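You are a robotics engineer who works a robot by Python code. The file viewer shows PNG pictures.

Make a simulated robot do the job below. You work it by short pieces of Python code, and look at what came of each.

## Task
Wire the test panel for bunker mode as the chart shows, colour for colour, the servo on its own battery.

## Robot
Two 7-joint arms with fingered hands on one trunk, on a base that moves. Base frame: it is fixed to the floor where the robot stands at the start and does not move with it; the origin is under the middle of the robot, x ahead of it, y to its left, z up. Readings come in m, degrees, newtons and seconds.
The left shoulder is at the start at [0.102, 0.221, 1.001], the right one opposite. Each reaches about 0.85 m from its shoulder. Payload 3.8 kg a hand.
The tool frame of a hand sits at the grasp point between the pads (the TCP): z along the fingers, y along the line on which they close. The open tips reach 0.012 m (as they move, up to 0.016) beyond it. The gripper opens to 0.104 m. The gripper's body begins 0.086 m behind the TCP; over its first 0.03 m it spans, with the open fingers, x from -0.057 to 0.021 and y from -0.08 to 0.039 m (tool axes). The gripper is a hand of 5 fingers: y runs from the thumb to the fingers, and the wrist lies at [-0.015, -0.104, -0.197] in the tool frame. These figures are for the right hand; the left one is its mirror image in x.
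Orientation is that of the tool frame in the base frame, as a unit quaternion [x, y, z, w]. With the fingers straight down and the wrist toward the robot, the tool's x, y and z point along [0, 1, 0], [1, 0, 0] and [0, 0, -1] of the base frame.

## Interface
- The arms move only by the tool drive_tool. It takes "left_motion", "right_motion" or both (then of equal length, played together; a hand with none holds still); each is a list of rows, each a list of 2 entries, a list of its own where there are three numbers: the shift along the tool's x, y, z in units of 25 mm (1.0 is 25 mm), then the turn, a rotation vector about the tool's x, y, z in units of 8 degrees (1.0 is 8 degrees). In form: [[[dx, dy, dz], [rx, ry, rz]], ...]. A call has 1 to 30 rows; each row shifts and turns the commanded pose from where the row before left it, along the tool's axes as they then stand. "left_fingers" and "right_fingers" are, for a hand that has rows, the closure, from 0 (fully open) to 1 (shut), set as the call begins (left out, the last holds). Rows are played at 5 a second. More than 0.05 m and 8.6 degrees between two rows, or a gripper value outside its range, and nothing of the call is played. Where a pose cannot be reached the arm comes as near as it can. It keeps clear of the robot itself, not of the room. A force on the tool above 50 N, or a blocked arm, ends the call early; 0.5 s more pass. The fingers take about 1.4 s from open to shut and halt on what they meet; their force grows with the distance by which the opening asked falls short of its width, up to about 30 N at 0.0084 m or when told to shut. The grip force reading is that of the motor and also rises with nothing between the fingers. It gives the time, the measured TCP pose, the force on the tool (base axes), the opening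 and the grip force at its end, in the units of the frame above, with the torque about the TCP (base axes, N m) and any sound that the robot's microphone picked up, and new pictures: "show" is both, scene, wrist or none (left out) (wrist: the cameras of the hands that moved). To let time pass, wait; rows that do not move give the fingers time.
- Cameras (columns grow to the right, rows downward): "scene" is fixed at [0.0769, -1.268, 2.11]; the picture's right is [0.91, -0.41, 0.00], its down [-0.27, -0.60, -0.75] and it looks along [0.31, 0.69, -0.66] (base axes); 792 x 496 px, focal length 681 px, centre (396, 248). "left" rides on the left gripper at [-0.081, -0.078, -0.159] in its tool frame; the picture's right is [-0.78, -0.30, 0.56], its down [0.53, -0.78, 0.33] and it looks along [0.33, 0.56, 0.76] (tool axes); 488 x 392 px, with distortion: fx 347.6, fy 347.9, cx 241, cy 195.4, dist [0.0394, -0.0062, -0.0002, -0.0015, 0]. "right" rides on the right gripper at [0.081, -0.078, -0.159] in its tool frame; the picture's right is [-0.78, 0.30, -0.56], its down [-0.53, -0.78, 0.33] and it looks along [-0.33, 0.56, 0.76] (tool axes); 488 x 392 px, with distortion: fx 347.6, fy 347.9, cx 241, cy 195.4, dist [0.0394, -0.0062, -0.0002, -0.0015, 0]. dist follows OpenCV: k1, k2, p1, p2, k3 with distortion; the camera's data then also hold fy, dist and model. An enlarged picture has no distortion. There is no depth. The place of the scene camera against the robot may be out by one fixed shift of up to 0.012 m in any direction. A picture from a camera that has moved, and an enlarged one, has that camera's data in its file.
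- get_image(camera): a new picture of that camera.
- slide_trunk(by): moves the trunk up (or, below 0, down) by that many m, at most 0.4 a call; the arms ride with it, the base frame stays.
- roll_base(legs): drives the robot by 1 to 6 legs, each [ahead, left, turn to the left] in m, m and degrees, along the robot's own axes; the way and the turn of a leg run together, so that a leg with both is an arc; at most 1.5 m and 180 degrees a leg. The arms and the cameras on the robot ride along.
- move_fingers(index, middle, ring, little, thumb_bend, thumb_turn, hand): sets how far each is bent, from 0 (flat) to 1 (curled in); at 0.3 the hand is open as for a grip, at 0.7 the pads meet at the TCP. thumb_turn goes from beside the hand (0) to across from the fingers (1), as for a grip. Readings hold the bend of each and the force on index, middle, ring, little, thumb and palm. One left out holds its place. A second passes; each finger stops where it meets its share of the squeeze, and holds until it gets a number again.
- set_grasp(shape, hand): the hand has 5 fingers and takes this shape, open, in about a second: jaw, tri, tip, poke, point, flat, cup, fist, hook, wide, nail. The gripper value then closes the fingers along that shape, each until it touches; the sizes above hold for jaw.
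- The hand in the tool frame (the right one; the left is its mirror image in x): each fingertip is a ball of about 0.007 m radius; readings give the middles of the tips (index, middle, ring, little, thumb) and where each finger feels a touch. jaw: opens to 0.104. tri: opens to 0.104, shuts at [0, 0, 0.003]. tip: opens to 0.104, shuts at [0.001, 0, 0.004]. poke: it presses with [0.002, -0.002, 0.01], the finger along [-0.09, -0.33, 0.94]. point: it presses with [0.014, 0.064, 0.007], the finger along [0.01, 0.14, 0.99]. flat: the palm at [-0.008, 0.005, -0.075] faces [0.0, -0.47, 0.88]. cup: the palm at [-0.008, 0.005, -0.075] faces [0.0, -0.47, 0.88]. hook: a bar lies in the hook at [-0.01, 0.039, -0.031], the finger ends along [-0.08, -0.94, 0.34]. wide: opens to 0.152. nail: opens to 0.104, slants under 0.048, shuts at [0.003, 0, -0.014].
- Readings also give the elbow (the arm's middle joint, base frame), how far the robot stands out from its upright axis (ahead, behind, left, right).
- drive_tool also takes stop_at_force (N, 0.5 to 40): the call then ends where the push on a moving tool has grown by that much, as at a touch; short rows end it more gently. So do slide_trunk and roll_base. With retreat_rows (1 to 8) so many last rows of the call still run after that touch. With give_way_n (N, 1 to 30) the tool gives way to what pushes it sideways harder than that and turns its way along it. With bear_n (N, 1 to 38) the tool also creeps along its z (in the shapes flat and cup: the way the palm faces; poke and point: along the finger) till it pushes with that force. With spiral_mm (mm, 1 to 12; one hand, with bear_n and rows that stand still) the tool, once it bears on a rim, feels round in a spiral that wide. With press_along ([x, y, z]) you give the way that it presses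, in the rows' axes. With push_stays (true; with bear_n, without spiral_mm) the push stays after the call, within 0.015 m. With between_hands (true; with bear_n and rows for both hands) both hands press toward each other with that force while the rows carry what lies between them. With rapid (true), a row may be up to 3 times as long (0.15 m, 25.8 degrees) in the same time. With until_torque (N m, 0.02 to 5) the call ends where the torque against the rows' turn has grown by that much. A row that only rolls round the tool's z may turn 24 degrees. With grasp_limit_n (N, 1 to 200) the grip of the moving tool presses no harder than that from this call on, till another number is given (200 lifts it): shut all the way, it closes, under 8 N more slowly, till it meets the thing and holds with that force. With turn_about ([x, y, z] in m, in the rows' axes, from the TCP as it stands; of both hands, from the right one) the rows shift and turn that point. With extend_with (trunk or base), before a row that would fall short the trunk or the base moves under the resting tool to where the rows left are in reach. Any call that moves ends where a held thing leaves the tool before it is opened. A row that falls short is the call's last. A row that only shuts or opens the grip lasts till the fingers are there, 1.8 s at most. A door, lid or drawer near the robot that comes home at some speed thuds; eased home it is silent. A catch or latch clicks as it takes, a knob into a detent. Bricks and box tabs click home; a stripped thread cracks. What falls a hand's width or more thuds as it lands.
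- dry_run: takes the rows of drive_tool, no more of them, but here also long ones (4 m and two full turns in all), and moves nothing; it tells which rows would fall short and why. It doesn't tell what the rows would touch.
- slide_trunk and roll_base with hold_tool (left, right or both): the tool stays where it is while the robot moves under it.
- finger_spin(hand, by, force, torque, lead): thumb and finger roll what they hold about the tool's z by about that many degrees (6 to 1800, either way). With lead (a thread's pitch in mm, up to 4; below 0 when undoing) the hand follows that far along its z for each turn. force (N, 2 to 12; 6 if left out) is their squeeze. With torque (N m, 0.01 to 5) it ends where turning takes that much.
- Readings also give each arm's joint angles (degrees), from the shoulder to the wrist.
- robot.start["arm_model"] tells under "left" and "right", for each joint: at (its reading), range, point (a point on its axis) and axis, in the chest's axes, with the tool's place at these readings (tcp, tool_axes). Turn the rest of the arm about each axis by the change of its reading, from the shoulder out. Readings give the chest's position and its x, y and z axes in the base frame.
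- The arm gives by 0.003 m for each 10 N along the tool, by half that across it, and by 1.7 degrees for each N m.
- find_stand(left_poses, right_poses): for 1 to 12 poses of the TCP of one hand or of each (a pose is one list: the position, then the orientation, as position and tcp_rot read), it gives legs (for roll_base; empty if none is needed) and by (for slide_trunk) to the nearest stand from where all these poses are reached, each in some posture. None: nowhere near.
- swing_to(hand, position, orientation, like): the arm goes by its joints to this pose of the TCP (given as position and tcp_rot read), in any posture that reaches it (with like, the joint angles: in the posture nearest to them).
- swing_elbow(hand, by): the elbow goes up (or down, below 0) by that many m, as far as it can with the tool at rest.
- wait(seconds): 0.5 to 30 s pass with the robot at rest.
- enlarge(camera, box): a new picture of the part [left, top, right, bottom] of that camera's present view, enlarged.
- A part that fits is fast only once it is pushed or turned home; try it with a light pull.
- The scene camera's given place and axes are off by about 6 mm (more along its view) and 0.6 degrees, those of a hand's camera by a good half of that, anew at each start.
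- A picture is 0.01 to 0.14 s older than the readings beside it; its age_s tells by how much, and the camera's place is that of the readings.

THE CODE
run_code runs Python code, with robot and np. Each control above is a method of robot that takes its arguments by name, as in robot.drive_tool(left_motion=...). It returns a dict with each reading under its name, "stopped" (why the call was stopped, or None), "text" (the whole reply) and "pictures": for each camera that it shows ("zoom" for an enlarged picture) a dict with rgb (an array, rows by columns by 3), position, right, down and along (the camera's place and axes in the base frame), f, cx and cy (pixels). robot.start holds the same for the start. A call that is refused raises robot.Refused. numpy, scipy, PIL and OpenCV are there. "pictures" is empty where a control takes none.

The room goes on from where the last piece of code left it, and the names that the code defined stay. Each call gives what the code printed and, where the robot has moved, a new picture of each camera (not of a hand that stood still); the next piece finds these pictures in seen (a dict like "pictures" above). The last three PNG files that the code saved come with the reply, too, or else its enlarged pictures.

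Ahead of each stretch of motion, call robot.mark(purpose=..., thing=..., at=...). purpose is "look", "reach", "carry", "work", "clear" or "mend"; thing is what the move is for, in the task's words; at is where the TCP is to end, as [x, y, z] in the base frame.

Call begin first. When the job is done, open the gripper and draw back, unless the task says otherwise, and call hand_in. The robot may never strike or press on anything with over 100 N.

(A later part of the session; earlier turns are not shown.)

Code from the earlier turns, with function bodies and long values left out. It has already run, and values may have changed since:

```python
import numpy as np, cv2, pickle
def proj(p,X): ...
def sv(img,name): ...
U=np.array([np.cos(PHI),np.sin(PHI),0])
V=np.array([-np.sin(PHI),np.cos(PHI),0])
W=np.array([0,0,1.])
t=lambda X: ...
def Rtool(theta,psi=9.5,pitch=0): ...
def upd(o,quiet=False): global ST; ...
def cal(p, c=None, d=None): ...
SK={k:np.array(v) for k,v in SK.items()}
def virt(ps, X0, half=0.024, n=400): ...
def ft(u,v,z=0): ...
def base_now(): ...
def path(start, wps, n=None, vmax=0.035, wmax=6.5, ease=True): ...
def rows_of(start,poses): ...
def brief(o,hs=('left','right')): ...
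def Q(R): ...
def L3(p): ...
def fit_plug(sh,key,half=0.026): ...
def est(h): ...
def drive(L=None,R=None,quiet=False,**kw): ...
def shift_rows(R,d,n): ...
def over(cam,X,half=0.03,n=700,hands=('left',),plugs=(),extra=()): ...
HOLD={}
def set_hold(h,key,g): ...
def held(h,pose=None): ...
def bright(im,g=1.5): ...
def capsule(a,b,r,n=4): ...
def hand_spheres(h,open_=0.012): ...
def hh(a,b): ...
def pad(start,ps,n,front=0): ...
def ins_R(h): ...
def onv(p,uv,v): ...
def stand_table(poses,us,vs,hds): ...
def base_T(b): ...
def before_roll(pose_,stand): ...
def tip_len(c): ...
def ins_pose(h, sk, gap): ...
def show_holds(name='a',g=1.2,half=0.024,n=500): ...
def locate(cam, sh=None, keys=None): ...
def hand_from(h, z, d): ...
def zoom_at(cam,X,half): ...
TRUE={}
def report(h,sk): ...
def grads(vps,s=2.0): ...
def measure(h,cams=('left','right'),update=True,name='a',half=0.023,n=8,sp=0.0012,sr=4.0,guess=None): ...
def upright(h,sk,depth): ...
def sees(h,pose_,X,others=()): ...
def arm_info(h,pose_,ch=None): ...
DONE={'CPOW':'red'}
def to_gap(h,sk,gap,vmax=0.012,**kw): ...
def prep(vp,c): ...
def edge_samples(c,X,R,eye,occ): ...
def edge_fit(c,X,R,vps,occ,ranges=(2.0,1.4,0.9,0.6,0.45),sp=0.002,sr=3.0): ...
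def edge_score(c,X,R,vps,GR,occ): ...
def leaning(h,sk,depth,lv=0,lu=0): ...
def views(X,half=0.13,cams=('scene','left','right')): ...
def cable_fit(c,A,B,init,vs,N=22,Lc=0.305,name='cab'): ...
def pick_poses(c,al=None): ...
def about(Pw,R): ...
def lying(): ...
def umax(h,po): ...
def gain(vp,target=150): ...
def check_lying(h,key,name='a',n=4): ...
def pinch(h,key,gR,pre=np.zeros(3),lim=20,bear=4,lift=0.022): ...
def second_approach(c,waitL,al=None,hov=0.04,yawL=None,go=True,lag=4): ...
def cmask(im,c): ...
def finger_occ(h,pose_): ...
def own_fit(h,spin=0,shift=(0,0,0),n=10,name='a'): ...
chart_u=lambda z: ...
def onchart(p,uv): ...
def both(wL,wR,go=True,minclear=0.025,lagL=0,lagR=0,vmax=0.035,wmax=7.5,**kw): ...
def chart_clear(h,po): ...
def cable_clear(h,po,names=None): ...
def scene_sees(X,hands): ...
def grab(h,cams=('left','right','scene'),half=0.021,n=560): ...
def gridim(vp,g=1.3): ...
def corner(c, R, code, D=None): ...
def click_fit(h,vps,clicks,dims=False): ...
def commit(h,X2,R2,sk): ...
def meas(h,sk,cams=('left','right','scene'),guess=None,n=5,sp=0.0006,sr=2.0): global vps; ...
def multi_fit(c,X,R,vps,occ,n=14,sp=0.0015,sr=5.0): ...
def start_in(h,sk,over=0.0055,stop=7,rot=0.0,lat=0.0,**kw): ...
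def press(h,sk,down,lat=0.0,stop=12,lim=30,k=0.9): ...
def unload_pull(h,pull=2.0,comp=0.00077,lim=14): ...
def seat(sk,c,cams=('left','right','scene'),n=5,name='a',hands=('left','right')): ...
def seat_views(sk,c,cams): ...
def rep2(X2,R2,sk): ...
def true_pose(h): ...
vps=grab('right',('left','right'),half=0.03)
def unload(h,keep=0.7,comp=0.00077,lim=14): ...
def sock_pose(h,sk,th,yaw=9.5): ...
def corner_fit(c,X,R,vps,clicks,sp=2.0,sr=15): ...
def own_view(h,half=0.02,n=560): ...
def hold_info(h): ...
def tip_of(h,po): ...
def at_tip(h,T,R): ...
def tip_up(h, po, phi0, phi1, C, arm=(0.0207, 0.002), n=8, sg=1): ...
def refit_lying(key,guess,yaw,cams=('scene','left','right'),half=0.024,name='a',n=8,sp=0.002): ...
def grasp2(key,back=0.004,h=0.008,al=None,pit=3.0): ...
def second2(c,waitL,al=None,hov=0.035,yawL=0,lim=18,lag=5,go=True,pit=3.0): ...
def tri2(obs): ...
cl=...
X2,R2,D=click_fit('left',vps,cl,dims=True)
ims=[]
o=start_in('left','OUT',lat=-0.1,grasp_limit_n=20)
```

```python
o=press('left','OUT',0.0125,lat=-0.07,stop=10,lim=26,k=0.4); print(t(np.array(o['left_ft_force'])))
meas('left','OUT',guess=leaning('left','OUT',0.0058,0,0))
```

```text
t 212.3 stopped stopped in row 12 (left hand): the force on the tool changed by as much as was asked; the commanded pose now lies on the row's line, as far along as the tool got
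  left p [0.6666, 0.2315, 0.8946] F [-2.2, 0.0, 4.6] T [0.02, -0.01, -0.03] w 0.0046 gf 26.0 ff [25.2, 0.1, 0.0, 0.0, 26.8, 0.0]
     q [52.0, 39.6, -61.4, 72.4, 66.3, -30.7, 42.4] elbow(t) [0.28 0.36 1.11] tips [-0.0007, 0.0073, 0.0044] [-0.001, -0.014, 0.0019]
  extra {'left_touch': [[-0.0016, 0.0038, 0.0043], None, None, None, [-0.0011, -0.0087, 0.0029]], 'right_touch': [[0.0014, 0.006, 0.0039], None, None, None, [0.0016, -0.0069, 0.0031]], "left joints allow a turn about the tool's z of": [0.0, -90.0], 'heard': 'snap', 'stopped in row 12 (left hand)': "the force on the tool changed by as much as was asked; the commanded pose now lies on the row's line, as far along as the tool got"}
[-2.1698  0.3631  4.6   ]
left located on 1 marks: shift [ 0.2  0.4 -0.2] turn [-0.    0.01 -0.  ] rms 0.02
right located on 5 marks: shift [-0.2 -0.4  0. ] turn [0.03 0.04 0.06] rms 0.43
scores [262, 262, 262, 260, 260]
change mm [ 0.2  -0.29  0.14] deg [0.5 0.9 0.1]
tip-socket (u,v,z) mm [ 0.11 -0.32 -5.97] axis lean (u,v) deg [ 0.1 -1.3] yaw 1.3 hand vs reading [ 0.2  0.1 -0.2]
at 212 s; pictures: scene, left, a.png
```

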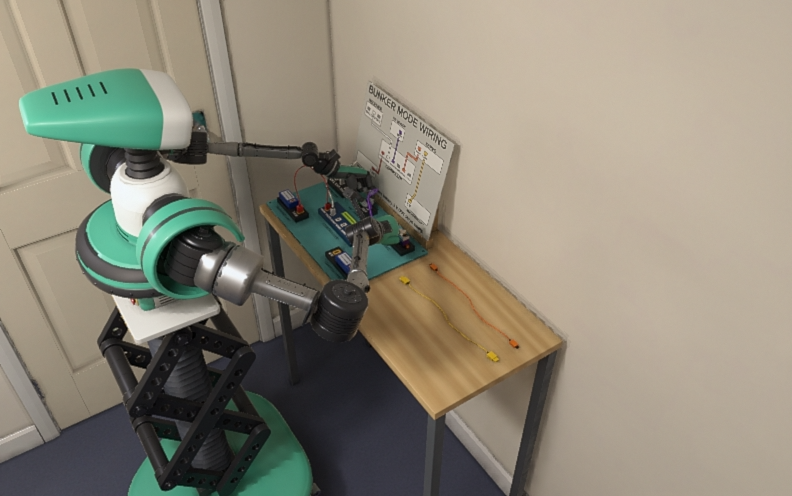

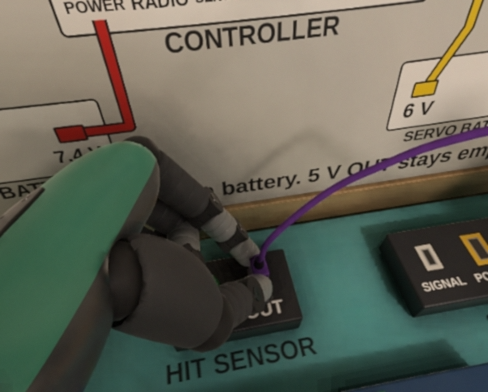

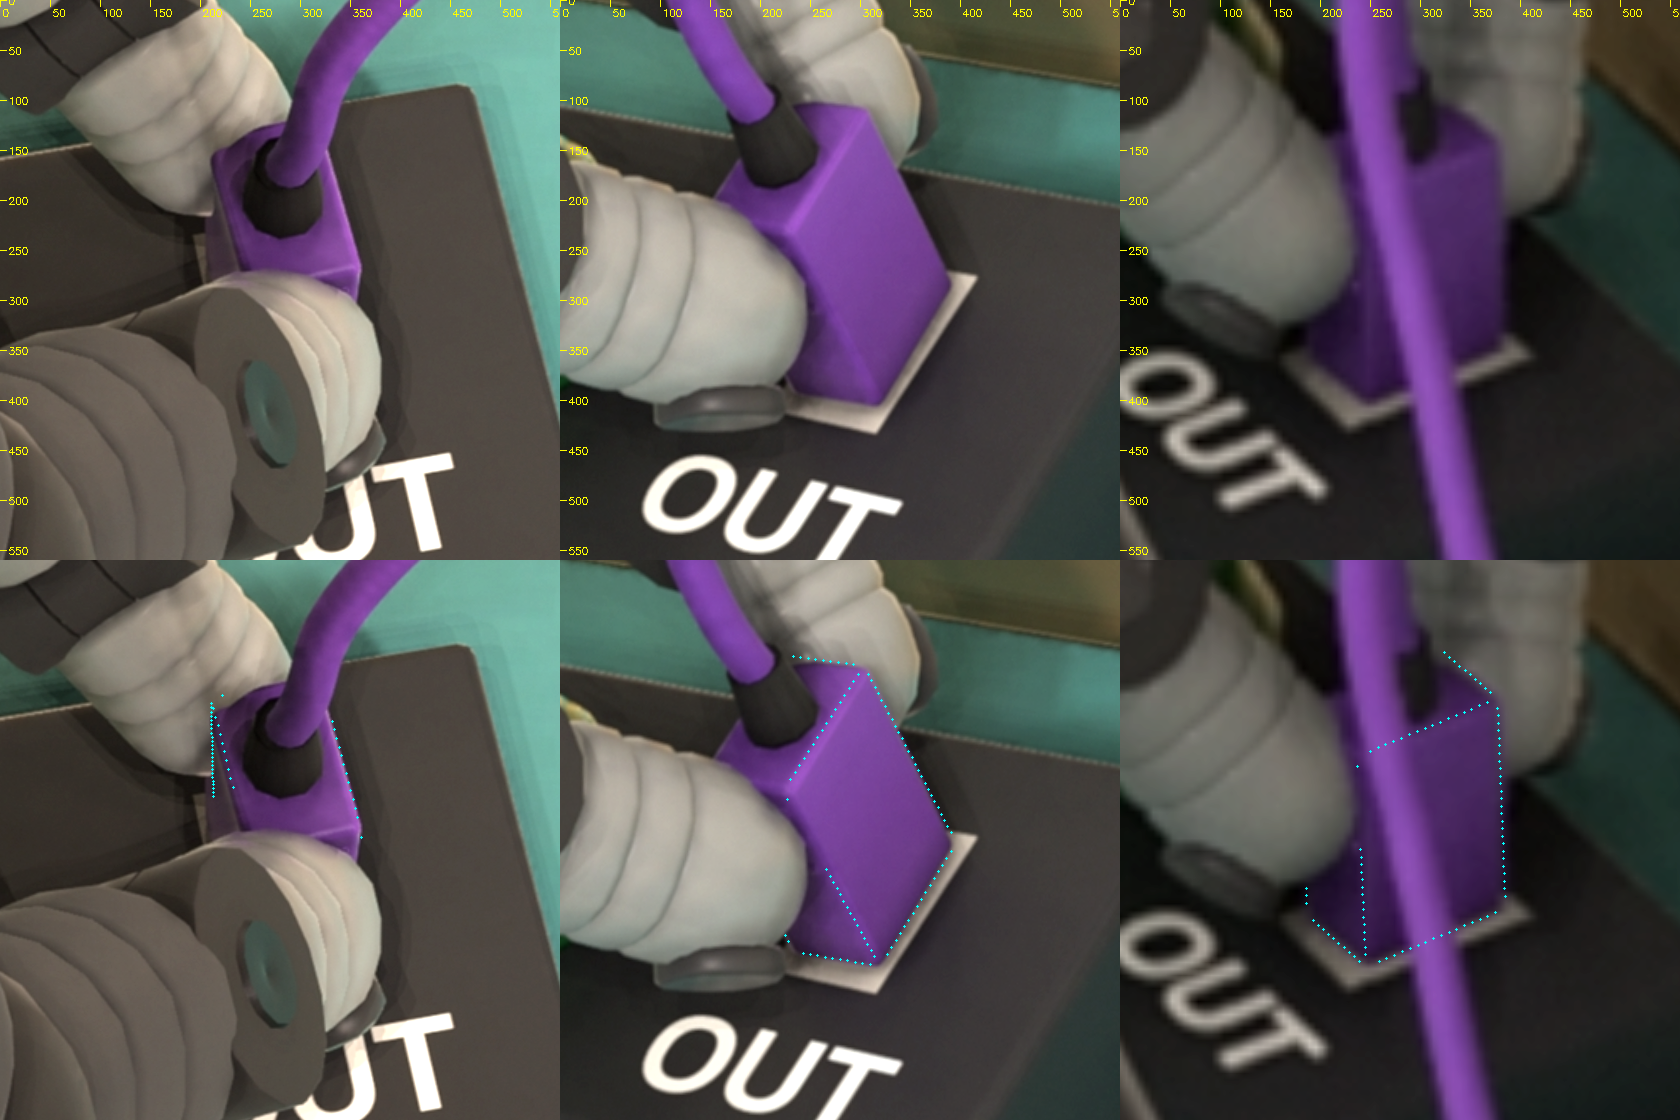

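```python
robot.mark(purpose='clear',thing='purple plug in HIT SENSOR OUT',at=L3(TRUE['left'][0]+W*0.002))
o=unload('left',keep=0.3)
o=upd(robot.move_fingers(hand='left',index=0.58,thumb_bend=0.58),True); brief(o,['left']); print(o['left_bend'],o['left_fingertips'])
del HOLD['left']; DONE['OUT']='purple'
seat('OUT','purple',cams=('left','right','scene'))
pR=ins_pose('right','SENSOR',0.002); res=[]
def plug_block(o_,X,sks):
    m=9
    for k in sks:
        for zz in (0.005,0.012,0.019,0.026,0.035,0.045):
            for du in ((-0.004,0.004) if zz<0.02 else (0,)):
                C=SK[k]+W*zz+U*du; d=o_-X; d/=np.linalg.norm(d); a=max(0,(C-X)@d); m=min(m,np.linalg.norm(C-X-a*d)-(0.0055 if zz<0.02 else 0.002))
    return m
for u in (0.55,0.59,0.63,0.67,0.70):
  for v in (0.16,0.2,0.24,0.28,0.32):
    for z in (1.0,1.03,1.06):
      for th in (0,15,30,45):
        po=(ft(u,v,z),Rtool(th)); m,o_=sees('left',po,SK['SENSOR']+W*0.004,[('right',pR)])
        cc=cable_clear('left',po)
        if m>0.012 and cc>0.02 and chart_clear('left',po)>0.015 and hh(po,pR)>0.04:
            ai=arm_info('left',po); res.append((round(m,3),u,v,z,th,'cab',round(cc,3),'hh',round(hh(po,pR),3),'blk',round(plug_block(o_,SK['SENSOR']+W*0.002,['RADIO','CPOW']),3),t(o_-SK['SENSOR']).round(2).tolist(),np.round(ai,2)))
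for r in res: print(*r)
```

```text
t 213.3 stopped None
  left p [0.6667, 0.2311, 0.895] F [0.3, 1.2, 0.5] T [-0.01, 0.02, -0.02] w 0.0051 gf 14.5 ff [14.8, 0.1, 0.0, 0.0, 14.4, 0.0]
     q [52.0, 39.8, -61.4, 73.1, 65.6, -31.0, 43.3] elbow(t) [0.28 0.36 1.11] tips [-0.001, 0.0077, 0.0039] [-0.0007, -0.0139, 0.0027]
  extra {'left_touch': [[-0.0009, 0.0035, 0.0038], None, None, None, [0.0, -0.0095, 0.0031]], 'right_touch': [[0.0009, 0.0061, 0.0039], None, None, None, [0.0011, -0.0071, 0.0028]], "left joints allow a turn about the tool's z of": [0.0, -90.0]}
t 214.7 stopped None
  left p [0.6667, 0.2309, 0.8952] F [-0.5, -0.2, 0.7] T [0.0, -0.01, 0.0] w 0.0324 gf 0.0 ff [0.0, 0.0, 0.1, 0.1, 0.0, 0.0]
     q [52.0, 39.8, -61.4, 73.1, 65.6, -31.0, 43.3] elbow(t) [0.28 0.36 1.11] tips [-0.0062, 0.0219, 0.0029] [0.0023, -0.0251, 0.0022]
  extra {'left_mean force': [-0.03, 0.07, -0.09], 'right_mean force': [-0.01, -0.05, -0.17], 'right_touch': [[0.0013, 0.0053, 0.0043], None, None, None, [0.0006, -0.0072, 0.0026]]}
[0.59, 1.0, 1.0, 1.0, 0.57, 1.0] [[-0.0062, 0.0219, 0.0029], [0.0079, -0.0017, -0.0592], [0.0247, -0.0041, -0.0655], [0.0373, -0.0063, -0.0698], [0.0023, -0.0251, 0.0022]]
left located on 2 marks: shift [-0.1  1.3  1.1] turn [-0.01 -0.05 -0.09] rms 1.76
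right located on 5 marks: shift [ 0.9  0.1 -0.3] turn [0.04 0.12 0.03] rms 0.99
scores [337, 336, 334, 324, 304]
OUT purple body bottom over socket (u,v,z) mm [ 0.46  0.24 -0.14] lean [ 1.5 -0.1] yaw 2.9
0.014 0.55 0.2 1.06 30 cab 0.024 hh 0.098 blk 0.019 [-0.12, 0.1, 0.36] [28.56  0.47]
0.013 0.55 0.24 1.06 15 cab 0.029 hh 0.137 blk 0.02 [-0.12, 0.09, 0.36] [27.86  0.47]
0.017 0.55 0.24 1.06 30 cab 0.029 hh 0.136 blk 0.017 [-0.12, 0.14, 0.36] [32.02  0.48]
0.02 0.55 0.24 1.06 45 cab 0.029 hh 0.135 blk 0.014 [-0.12, 0.18, 0.35] [37.17  0.48]
0.018 0.55 0.28 1.0 15 cab 0.047 hh 0.149 blk 0.016 [-0.12, 0.13, 0.3] [32.5   0.48]
0.021 0.55 0.28 1.0 30 cab 0.047 hh 0.177 blk 0.013 [-0.12, 0.18, 0.3] [38.52  0.48]
0.024 0.55 0.28 1.0 45 cab 0.046 hh 0.176 blk 0.009 [-0.12, 0.22, 0.29] [33.97  0.48]
0.017 0.55 0.28 1.03 15 cab 0.049 hh 0.165 blk 0.017 [-0.12, 0.13, 0.33] [31.57  0.48]
0.02 0.55 0.28 1.03 30 cab 0.049 hh 0.181 blk 0.014 [-0.12, 0.18, 0.33] [-1  9]
0.023 0.55 0.28 1.03 45 cab 0.048 hh 0.181 blk 0.01 [-0.12, 0.22, 0.32] [0.91 0.48]
0.016 0.55 0.28 1.06 15 cab 0.06 hh 0.176 blk 0.017 [-0.12, 0.13, 0.36] [31.18  0.48]
0.019 0.55 0.28 1.06 30 cab 0.06 hh 0.175 blk 0.014 [-0.12, 0.18, 0.36] [-1  9]
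0.022 0.55 0.28 1.06 45 cab 0.059 hh 0.174 blk 0.011 [-0.12, 0.22, 0.35] [-1  9]
0.023 0.55 0.32 1.0 30 cab 0.086 hh 0.212 blk 0.01 [-0.12, 0.22, 0.3] [-1  9]
0.025 0.55 0.32 1.0 45 cab 0.086 hh 0.212 blk 0.007 [-0.12, 0.26, 0.29] [27.64  0.48]
0.022 0.55 0.32 1.03 30 cab 0.088 hh 0.22 blk 0.011 [-0.12, 0.22, 0.33] [-1  9]
0.024 0.55 0.32 1.03 45 cab 0.087 hh 0.219 blk 0.008 [-0.12, 0.26, 0.32] [-1  9]
0.021 0.55 0.32 1.06 30 cab 0.096 hh 0.214 blk 0.012 [-0.12, 0.22, 0.36] [-1  9]
0.024 0.55 0.32 1.06 45 cab 0.095 hh 0.214 blk 0.009 [-0.12, 0.26, 0.35] [-1  9]
0.014 0.59 0.16 1.06 45 cab 0.032 hh 0.079 blk 0.018 [-0.08, 0.1, 0.35] [38.6   0.46]
0.015 0.59 0.2 1.06 30 cab 0.023 hh 0.112 blk 0.018 [-0.08, 0.1, 0.36] [37.75  0.46]
0.018 0.59 0.2 1.06 45 cab 0.024 hh 0.112 blk 0.013 [-0.08, 0.14, 0.35] [41.94  0.47]
0.015 0.59 0.24 1.0 15 cab 0.025 hh 0.112 blk 0.018 [-0.08, 0.09, 0.3] [38.36  0.46]
0.019 0.59 0.24 1.0 30 cab 0.028 hh 0.142 blk 0.013 [-0.08, 0.14, 0.3] [43.25  0.46]
0.022 0.59 0.24 1.0 45 cab 0.031 hh 0.142 blk 0.01 [-0.08, 0.18, 0.29] [49.58  0.47]
0.015 0.59 0.24 1.03 15 cab 0.02 hh 0.131 blk 0.019 [-0.08, 0.09, 0.33] [37.45  0.46]
0.014 0.59 0.24 1.06 15 cab 0.033 hh 0.148 blk 0.019 [-0.08, 0.09, 0.36] [37.06  0.46]
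0.018 0.59 0.24 1.06 30 cab 0.032 hh 0.148 blk 0.014 [-0.08, 0.14, 0.36] [41.12  0.47]
0.021 0.59 0.24 1.06 45 cab 0.032 hh 0.147 blk 0.01 [-0.08, 0.18, 0.35] [46.22  0.47]
0.022 0.59 0.28 1.0 30 cab 0.06 hh 0.176 blk 0.01 [-0.08, 0.18, 0.3] [47.57  0.47]
0.024 0.59 0.28 1.0 45 cab 0.06 hh 0.176 blk 0.008 [-0.08, 0.22, 0.29] [50.77  0.47]
0.021 0.59 0.28 1.03 30 cab 0.056 hh 0.191 blk 0.01 [-0.08, 0.18, 0.33] [46.24  0.47]
0.023 0.59 0.28 1.03 45 cab 0.055 hh 0.19 blk 0.008 [-0.08, 0.22, 0.32] [51.62  0.47]
0.012 0.59 0.28 1.06 15 cab 0.063 hh 0.181 blk 0.015 [-0.08, 0.13, 0.36] [40.3   0.47]
0.02 0.59 0.28 1.06 30 cab 0.063 hh 0.185 blk 0.011 [-0.08, 0.18, 0.36] [45.44  0.47]
0.023 0.59 0.28 1.06 45 cab 0.063 hh 0.184 blk 0.008 [-0.08, 0.22, 0.35] [51.48  0.47]
0.026 0.59 0.32 1.0 45 cab 0.095 hh 0.211 blk 0.006 [-0.08, 0.26, 0.29] [44.42  0.47]
0.022 0.59 0.32 1.03 30 cab 0.093 hh 0.226 blk 0.008 [-0.08, 0.22, 0.33] [51.53  0.47]
0.025 0.59 0.32 1.03 45 cab 0.093 hh 0.225 blk 0.006 [-0.08, 0.26, 0.32] [45.3   0.47]
0.022 0.59 0.32 1.06 30 cab 0.099 hh 0.222 blk 0.008 [-0.08, 0.22, 0.36] [50.73  0.47]
0.024 0.59 0.32 1.06 45 cab 0.099 hh 0.222 blk 0.007 [-0.08, 0.26, 0.35] [45.92  0.47]
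0.013 0.63 0.16 1.06 30 cab 0.046 hh 0.103 blk 0.022 [-0.04, 0.06, 0.36] [45.32  0.44]
0.013 0.63 0.2 1.03 15 cab 0.02 hh 0.11 blk 0.022 [-0.04, 0.05, 0.33] [45.16  0.44]
0.017 0.63 0.2 1.03 30 cab 0.02 hh 0.123 blk 0.016 [-0.04, 0.1, 0.33] [48.54  0.45]
0.02 0.63 0.2 1.03 45 cab 0.021 hh 0.123 blk 0.009 [-0.04, 0.14, 0.32] [53.38  0.45]
0.013 0.63 0.2 1.06 15 cab 0.04 hh 0.131 blk 0.022 [-0.04, 0.05, 0.36] [44.78  0.44]
0.016 0.63 0.2 1.06 30 cab 0.04 hh 0.135 blk 0.017 [-0.04, 0.1, 0.36] [47.74  0.45]
0.019 0.63 0.2 1.06 45 cab 0.041 hh 0.135 blk 0.011 [-0.04, 0.14, 0.35] [51.95  0.45]
0.02 0.63 0.24 1.0 30 cab 0.044 hh 0.145 blk 0.009 [-0.04, 0.14, 0.3] [53.28  0.45]
0.023 0.63 0.24 1.0 45 cab 0.043 hh 0.145 blk 0.004 [-0.04, 0.18, 0.29] [59.78  0.45]
0.016 0.63 0.24 1.03 15 cab 0.042 hh 0.136 blk 0.016 [-0.04, 0.09, 0.33] [47.44  0.45]
0.019 0.63 0.24 1.03 30 cab 0.042 hh 0.16 blk 0.01 [-0.04, 0.14, 0.33] [51.94  0.45]
0.022 0.63 0.24 1.03 45 cab 0.041 hh 0.16 blk 0.005 [-0.04, 0.18, 0.32] [57.77  0.45]
0.016 0.63 0.24 1.06 15 cab 0.053 hh 0.157 blk 0.017 [-0.04, 0.09, 0.36] [47.06  0.45]
0.019 0.63 0.24 1.06 30 cab 0.053 hh 0.166 blk 0.012 [-0.04, 0.14, 0.36] [51.13  0.45]
0.022 0.63 0.24 1.06 45 cab 0.052 hh 0.166 blk 0.006 [-0.04, 0.18, 0.35] [56.32  0.46]
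0.015 0.63 0.28 1.0 30 cab 0.072 hh 0.178 blk 0.005 [-0.04, 0.18, 0.3] [57.71  0.45]
0.025 0.63 0.28 1.0 45 cab 0.072 hh 0.178 blk 0.004 [-0.04, 0.22, 0.29] [59.39  0.45]
0.022 0.63 0.28 1.03 30 cab 0.074 hh 0.195 blk 0.006 [-0.04, 0.18, 0.33] [56.34  0.46]
0.024 0.63 0.28 1.03 45 cab 0.074 hh 0.194 blk 0.003 [-0.04, 0.22, 0.32] [55.35  0.46]
0.021 0.63 0.28 1.06 30 cab 0.08 hh 0.201 blk 0.007 [-0.04, 0.18, 0.36] [55.52  0.46]
0.023 0.63 0.28 1.06 45 cab 0.079 hh 0.2 blk 0.003 [-0.04, 0.22, 0.35] [59.85  0.46]
0.026 0.63 0.32 1.0 45 cab 0.094 hh 0.214 blk 0.002 [-0.04, 0.26, 0.29] [53.46  0.45]
0.026 0.63 0.32 1.03 45 cab 0.108 hh 0.228 blk 0.003 [-0.04, 0.26, 0.32] [54.1   0.46]
0.025 0.63 0.32 1.06 45 cab 0.112 hh 0.236 blk 0.003 [-0.04, 0.26, 0.35] [54.53  0.46]
0.015 0.67 0.2 1.03 15 cab 0.021 hh 0.124 blk 0.021 [0.0, 0.05, 0.33] [56.21  0.41]
0.015 0.67 0.2 1.06 15 cab 0.046 hh 0.144 blk 0.022 [0.0, 0.05, 0.36] [55.82  0.41]
0.017 0.67 0.24 1.0 30 cab 0.028 hh 0.15 blk 0.008 [0.0, 0.14, 0.3] [64.67  0.43]
0.014 0.67 0.24 1.03 30 cab 0.048 hh 0.164 blk 0.009 [0.0, 0.14, 0.33] [63.25  0.43]
0.014 0.67 0.28 1.0 45 cab 0.051 hh 0.185 blk 0.0 [0.0, 0.22, 0.29] [59.59  0.43]
0.017 0.67 0.28 1.06 30 cab 0.094 hh 0.213 blk 0.006 [0.0, 0.18, 0.36] [63.06  0.44]
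0.022 0.67 0.32 1.03 45 cab 0.1 hh 0.233 blk 0.0 [0.0, 0.26, 0.32] [55.15  0.43]
0.017 0.67 0.32 1.06 45 cab 0.12 hh 0.247 blk -0.0 [0.0, 0.26, 0.35] [53.49  0.44]
at 215 s; pictures: scene, left, a.png
```

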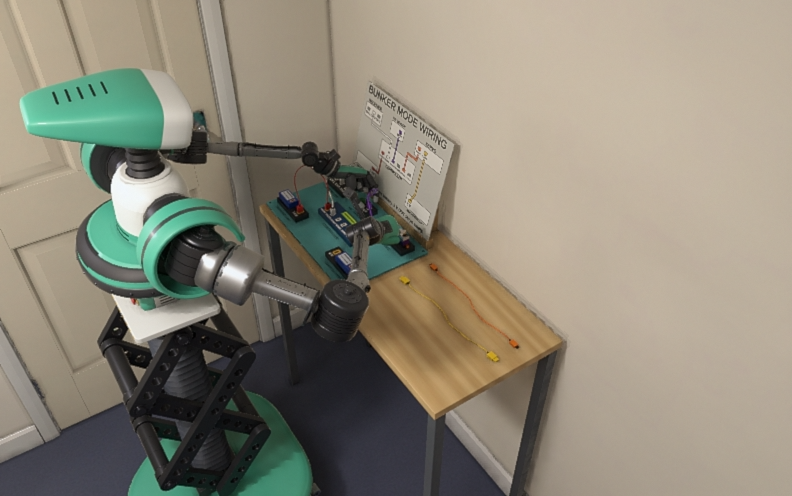

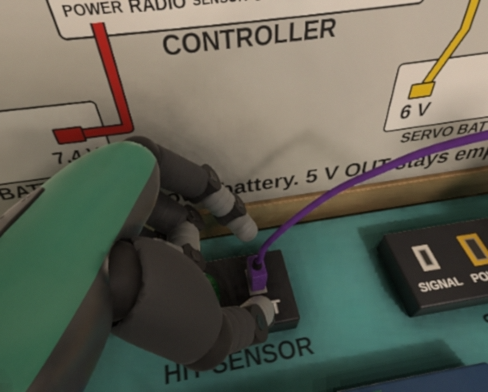

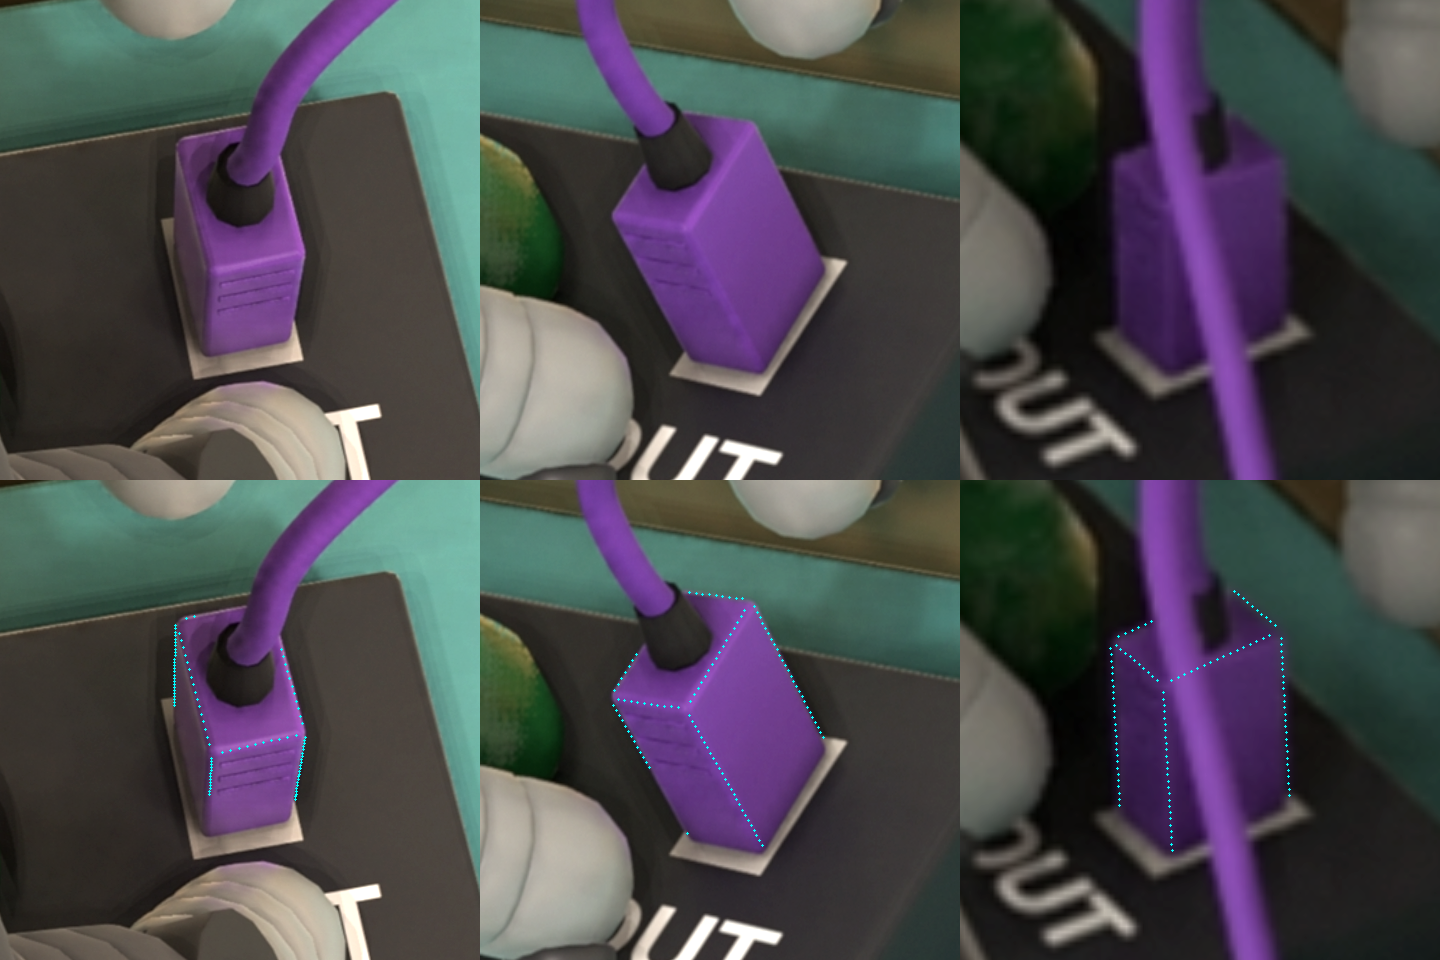

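```python
s=est('left'); restL=(ft(0.61,0.30,1.045),Rtool(42))
robot.mark(purpose='clear',thing='purple plug in HIT SENSOR OUT',at=L3(restL[0]))
o=drive(L=rows_of(s,path(s,[(s[0]+W*0.085,s[1])],vmax=0.018)))
z=zoom_at('scene',ft(0.62,0.2,0.97),0.11); sv(bright(z['rgb'],1.2),'b')
```

```text
t 216.5 stopped None
  left p [0.6682, 0.228, 0.98] F [0.2, -0.1, -0.3] T [0.03, -0.03, 0.0] w 0.0341 gf 0.0 ff [0.0, 0.1, 0.0, 0.0, 0.0, 0.0]
     q [56.9, 43.7, -57.9, 82.1, 64.3, -41.0, 49.3] elbow(t) [0.28 0.37 1.13] tips [-0.0064, 0.0239, 0.0038] [0.0023, -0.0251, 0.0022]
  extra {'right_touch': [[0.0008, 0.0059, 0.0034], None, None, None, [0.0008, -0.0072, 0.0032]], "left joints allow a turn about the tool's z of": [70.0, -100.0]}
at 217 s; pictures: scene, left, b.png
```

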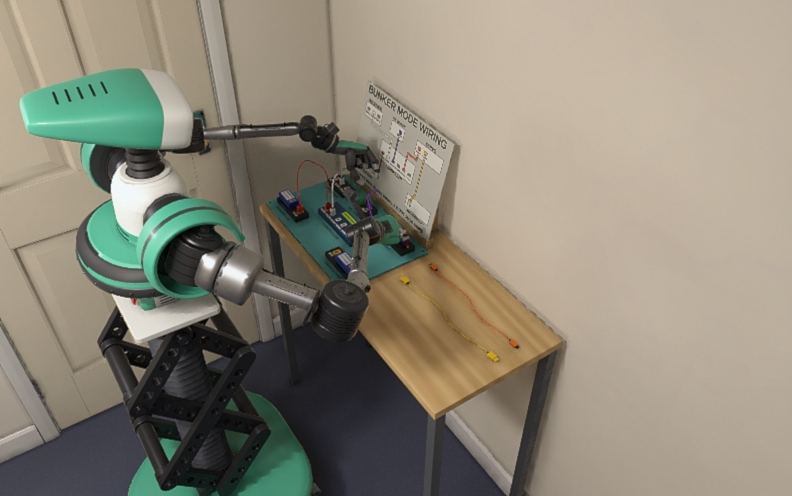

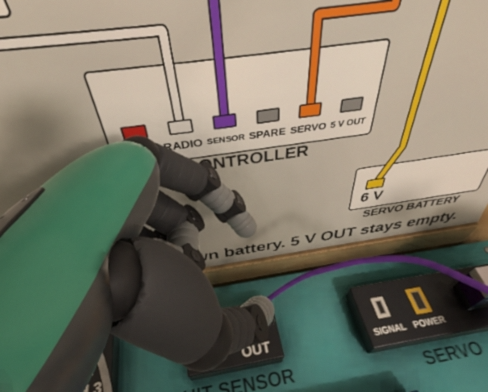

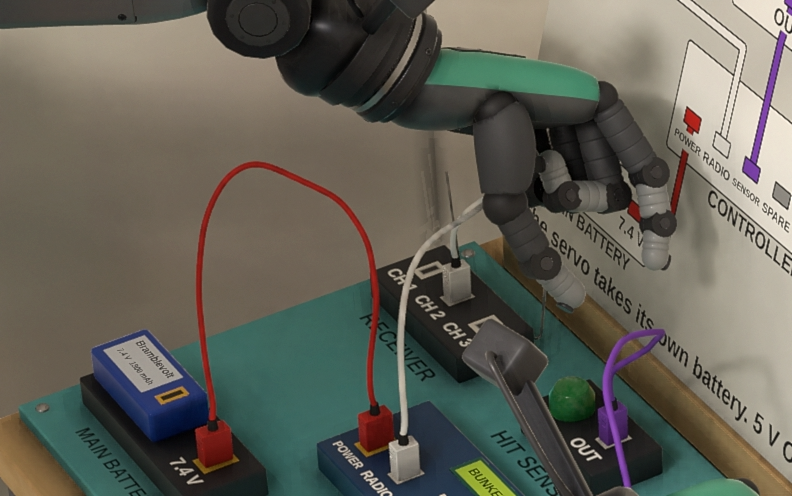

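```python
s=est('left'); HOLD['right']['p']=np.array([-0.0003,-0.0035,0.0105]); hv=ins_pose('right','SENSOR',0.012)
wL=[(s[0]+W*0.065,s[1]),(ft(0.665,0.17,1.06),Rtool(38,12)),restL]
print([round(cable_clear('left',p),3) for p in path(s,wL)])
robot.mark(purpose='carry',thing='purple plug to controller SENSOR',at=L3(ins_pose('right','SENSOR',-0.006)[0]))
o=both(wL,[(hv[0]+W*0.012-V*0.03,hv[1]),hv],lagR=5,vmax=0.028)
meas('right','SENSOR',cams=('left','right'))
```

```text
[np.float64(-0.003), np.float64(0.009), np.float64(0.037), np.float64(0.046), np.float64(0.043), np.float64(0.042), np.float64(0.05), np.float64(0.054), np.float64(0.067), np.float64(0.078), np.float64(0.083)]
14 rows; hands clear 0.177; apart 0.209..0.254; chart 0.040 0.123; every row is in reach
t 219.8 stopped None
  left p [0.5513, 0.3988, 1.0461] F [0.0, 0.0, 0.0] T [-0.01, -0.01, -0.02] w 0.0341 gf 0.1 ff [0.0, 0.0, 0.0, 0.0, 0.1, 0.0]
     q [44.9, 70.7, -41.2, 84.4, 112.7, -49.7, 8.0] elbow(t) [0.17 0.46 1.18] tips [-0.0064, 0.0239, 0.0038] [0.0023, -0.0251, 0.0022]
  right p [0.5645, 0.2031, 0.9122] F [-0.8, 0.5, -0.5] T [-0.01, 0.0, -0.01] w 0.0094 gf 8.5 ff [7.1, 0.0, 0.0, 0.1, 7.1, 0.1]
     q [60.6, 17.1, -83.0, 85.1, 23.9, -44.2, 100.9] elbow(t) [ 0.33 -0.31  1.1 ] tips [0.001, 0.0112, 0.0043] [0.0002, -0.0118, 0.0027]
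  extra {'right_touch': [[0.0001, 0.0056, 0.0045], None, None, None, [0.0007, -0.0075, 0.0026]], "left joints allow a turn about the tool's z of": [70.0, -130.0], "right joints allow a turn about the tool's z of": [100.0, -110.0]}
left located on 4 marks: shift [ 0.3 -0.7 -0. ] turn [-0.01 -0.08 -0.08] rms 0.36
scores [188, 187, 187, 186, 185]
change mm [0.36 0.28 1.34] deg [ 2.1 -0.2 -1. ]
tip-socket (u,v,z) mm [ 0.19  1.74 11.47] axis lean (u,v) deg [0.2 1.9] yaw -1.2 hand vs reading [-0.   0.3 -0.1]
at 220 s; pictures: scene, right, left, a.png
```

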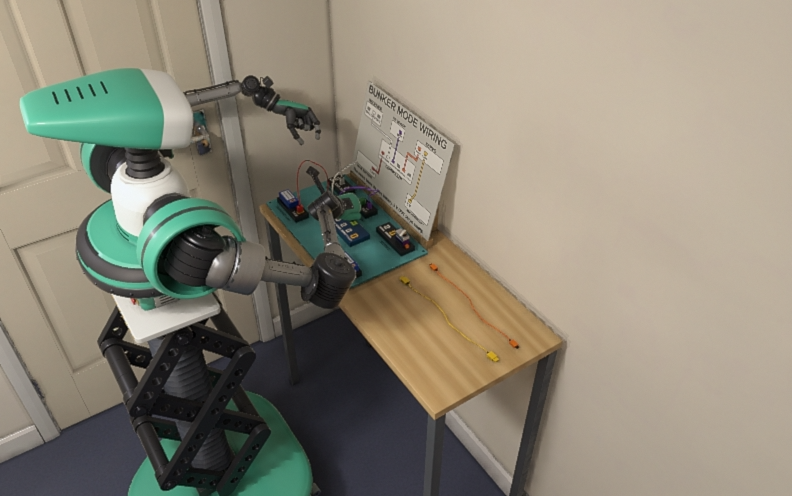

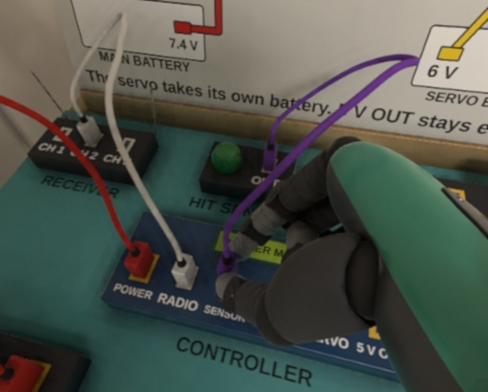

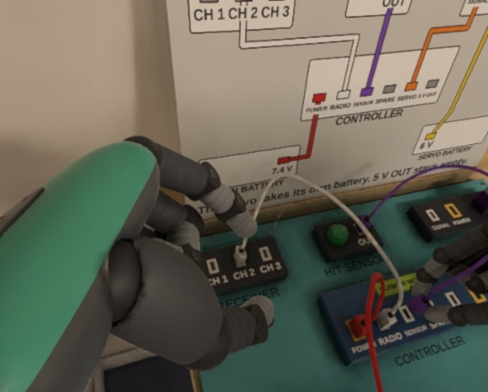

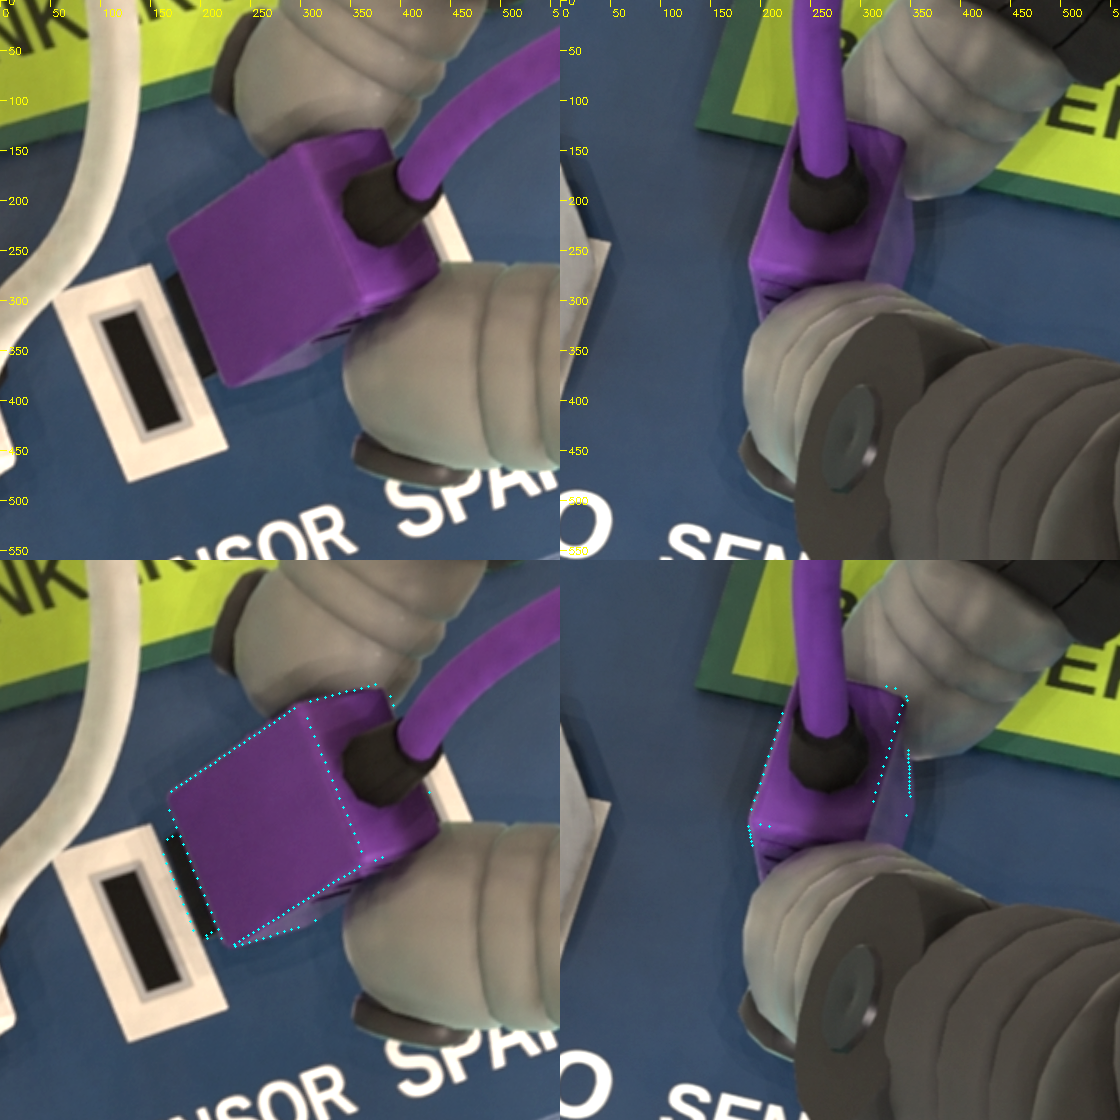

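```python
hold_info('right')
o=to_gap('right','SENSOR',0.0016)
meas('right','SENSOR',cams=('left','right'))
```

```text
right axis from tool z -35.9 deg, toward y 0.1; width skew x 1.7 z 1.1; pinch in plug (mm) [-4.4  2.   4.2]
t 220.7 stopped None
  right p [0.5656, 0.2036, 0.9014] F [0.6, -0.4, 0.4] T [0.0, -0.01, -0.01] w 0.0095 gf 7.8 ff [7.2, 0.0, 0.0, 0.0, 7.1, 0.1]
     q [61.1, 16.4, -83.9, 83.3, 25.7, -43.5, 98.4] elbow(t) [ 0.33 -0.31  1.11] tips [0.001, 0.0112, 0.0043] [0.0002, -0.0118, 0.0027]
  extra {'right_touch': [[0.0015, 0.0062, 0.0039], None, None, None, [0.0015, -0.0073, 0.0028]], "right joints allow a turn about the tool's z of": [100.0, -100.0]}
left located on 5 marks: shift [-0.3 -1.4  1.3] turn [ 0.03  0.07 -0.13] rms 2.78
scores [177, 177, 177, 176, 176]
change mm [ 0.25  0.04 -0.12] deg [ 0.7  0.3 -1.9]
tip-socket (u,v,z) mm [1.02 0.31 3.08] axis lean (u,v) deg [-0.2  0.9] yaw -1.9 hand vs reading [-0.1 -0.1  0.7]
at 221 s; pictures: scene, right, a.png
```

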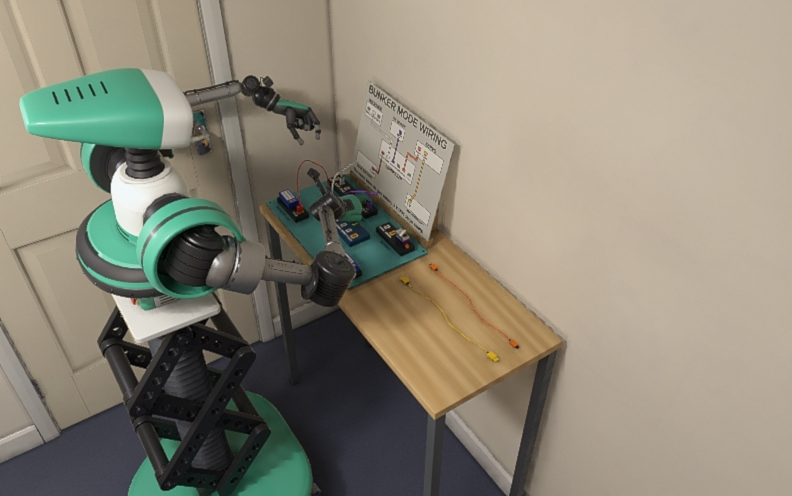

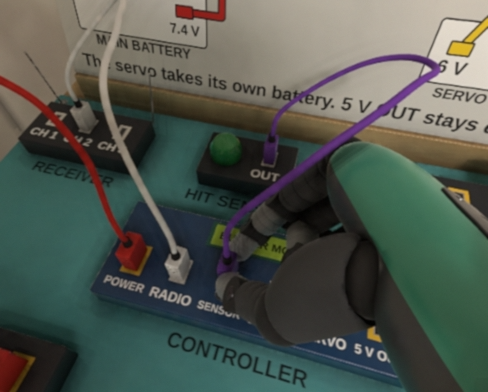

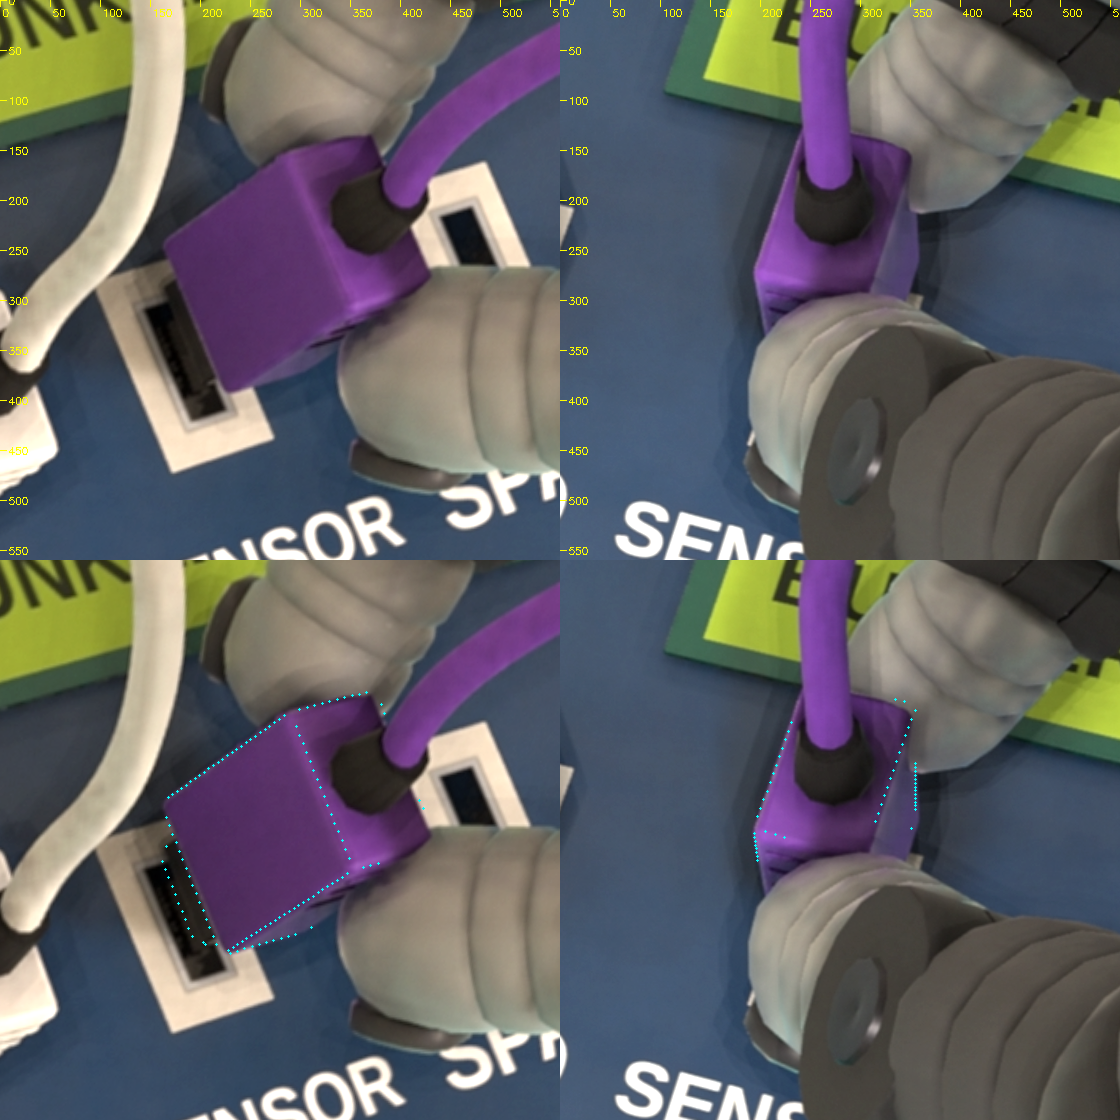

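```python
_locate0=locate; SKIP={'SENSOR'}
def locate(cam,sh=None,keys=None):
    return _locate0(cam,sh,keys or [k for k in SK if k not in SKIP and k not in DONE])
d,sh=locate('left'); print(list(sh['obs']), list(SK))
meas('right','SENSOR',cams=('left','right'))
```

```text
left located on 5 marks: shift [-0.3 -1.3  1.2] turn [ 0.03  0.06 -0.12] rms 2.67
['SIG', 'SPOW', 'SERVO', 'CH1', 'CH3'] ['CH2', 'OUT', 'SIG', 'SPOW', '6V', '74', 'CPOW', 'RADIO', 'SENSOR', 'SERVO', 'CH1', 'CH3', 'SPARE', '5V']
left located on 5 marks: shift [-0.3 -1.3  1.2] turn [ 0.03  0.06 -0.13] rms 2.64
scores [185, 184, 184, 183, 182]
change mm [ 0.02 -0.03  0.09] deg [ 0.1  0.  -0.4]
tip-socket (u,v,z) mm [1.03 0.3  3.17] axis lean (u,v) deg [-0.2  1. ] yaw -2.3 hand vs reading [-0.1 -0.1  0.7]
at 221 s; pictures: a.png
```

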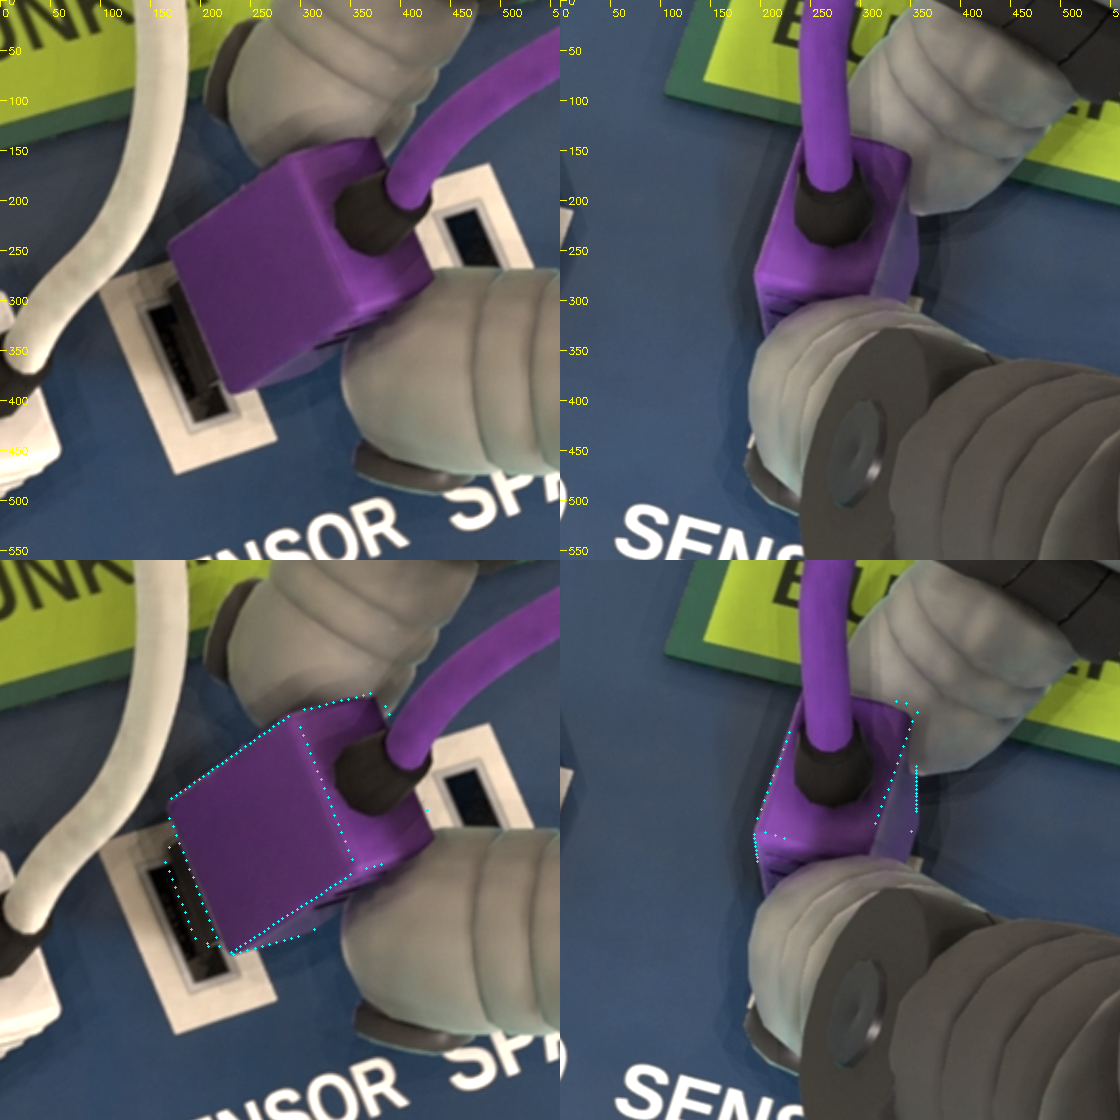

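```python
SKIP={'SENSOR','SERVO','SPARE'}
def frames(v,keys,im=None):
    im=bright(v['rgb'],1.3) if im is None else im
    for k in keys:
        big=k in('SPOW','6V','74','CPOW','5V'); a,b=((0.0105,0.0071) if big else (0.008,0.0052))
        for su in(1,-1):
            for s_ in(1,-1): cv2.drawMarker(im,tuple(int(round(x)) for x in proj(v,SK[k]+U*a*su+V*b*s_)[0]),(255,0,0),0,7)
    return im
vv=[]
for cam in ('left','right'):
    X=SK['SENSOR']+V*0.02+W*0.005; z=zoom_at(cam,X,0.04); d=locate(cam)[0]; vv.append(virt([cal(z,cam,d)],X,0.04,800))
sv(np.hstack([gridim(dict(rgb=frames(v,['SENSOR','RADIO','CPOW','SPARE'])),1.0) for v in vv]),'a')
```

```text
left located on 5 marks: shift [-0.3 -1.4  1.2] turn [ 0.03  0.06 -0.13] rms 2.65
at 221 s; pictures: a.png
```

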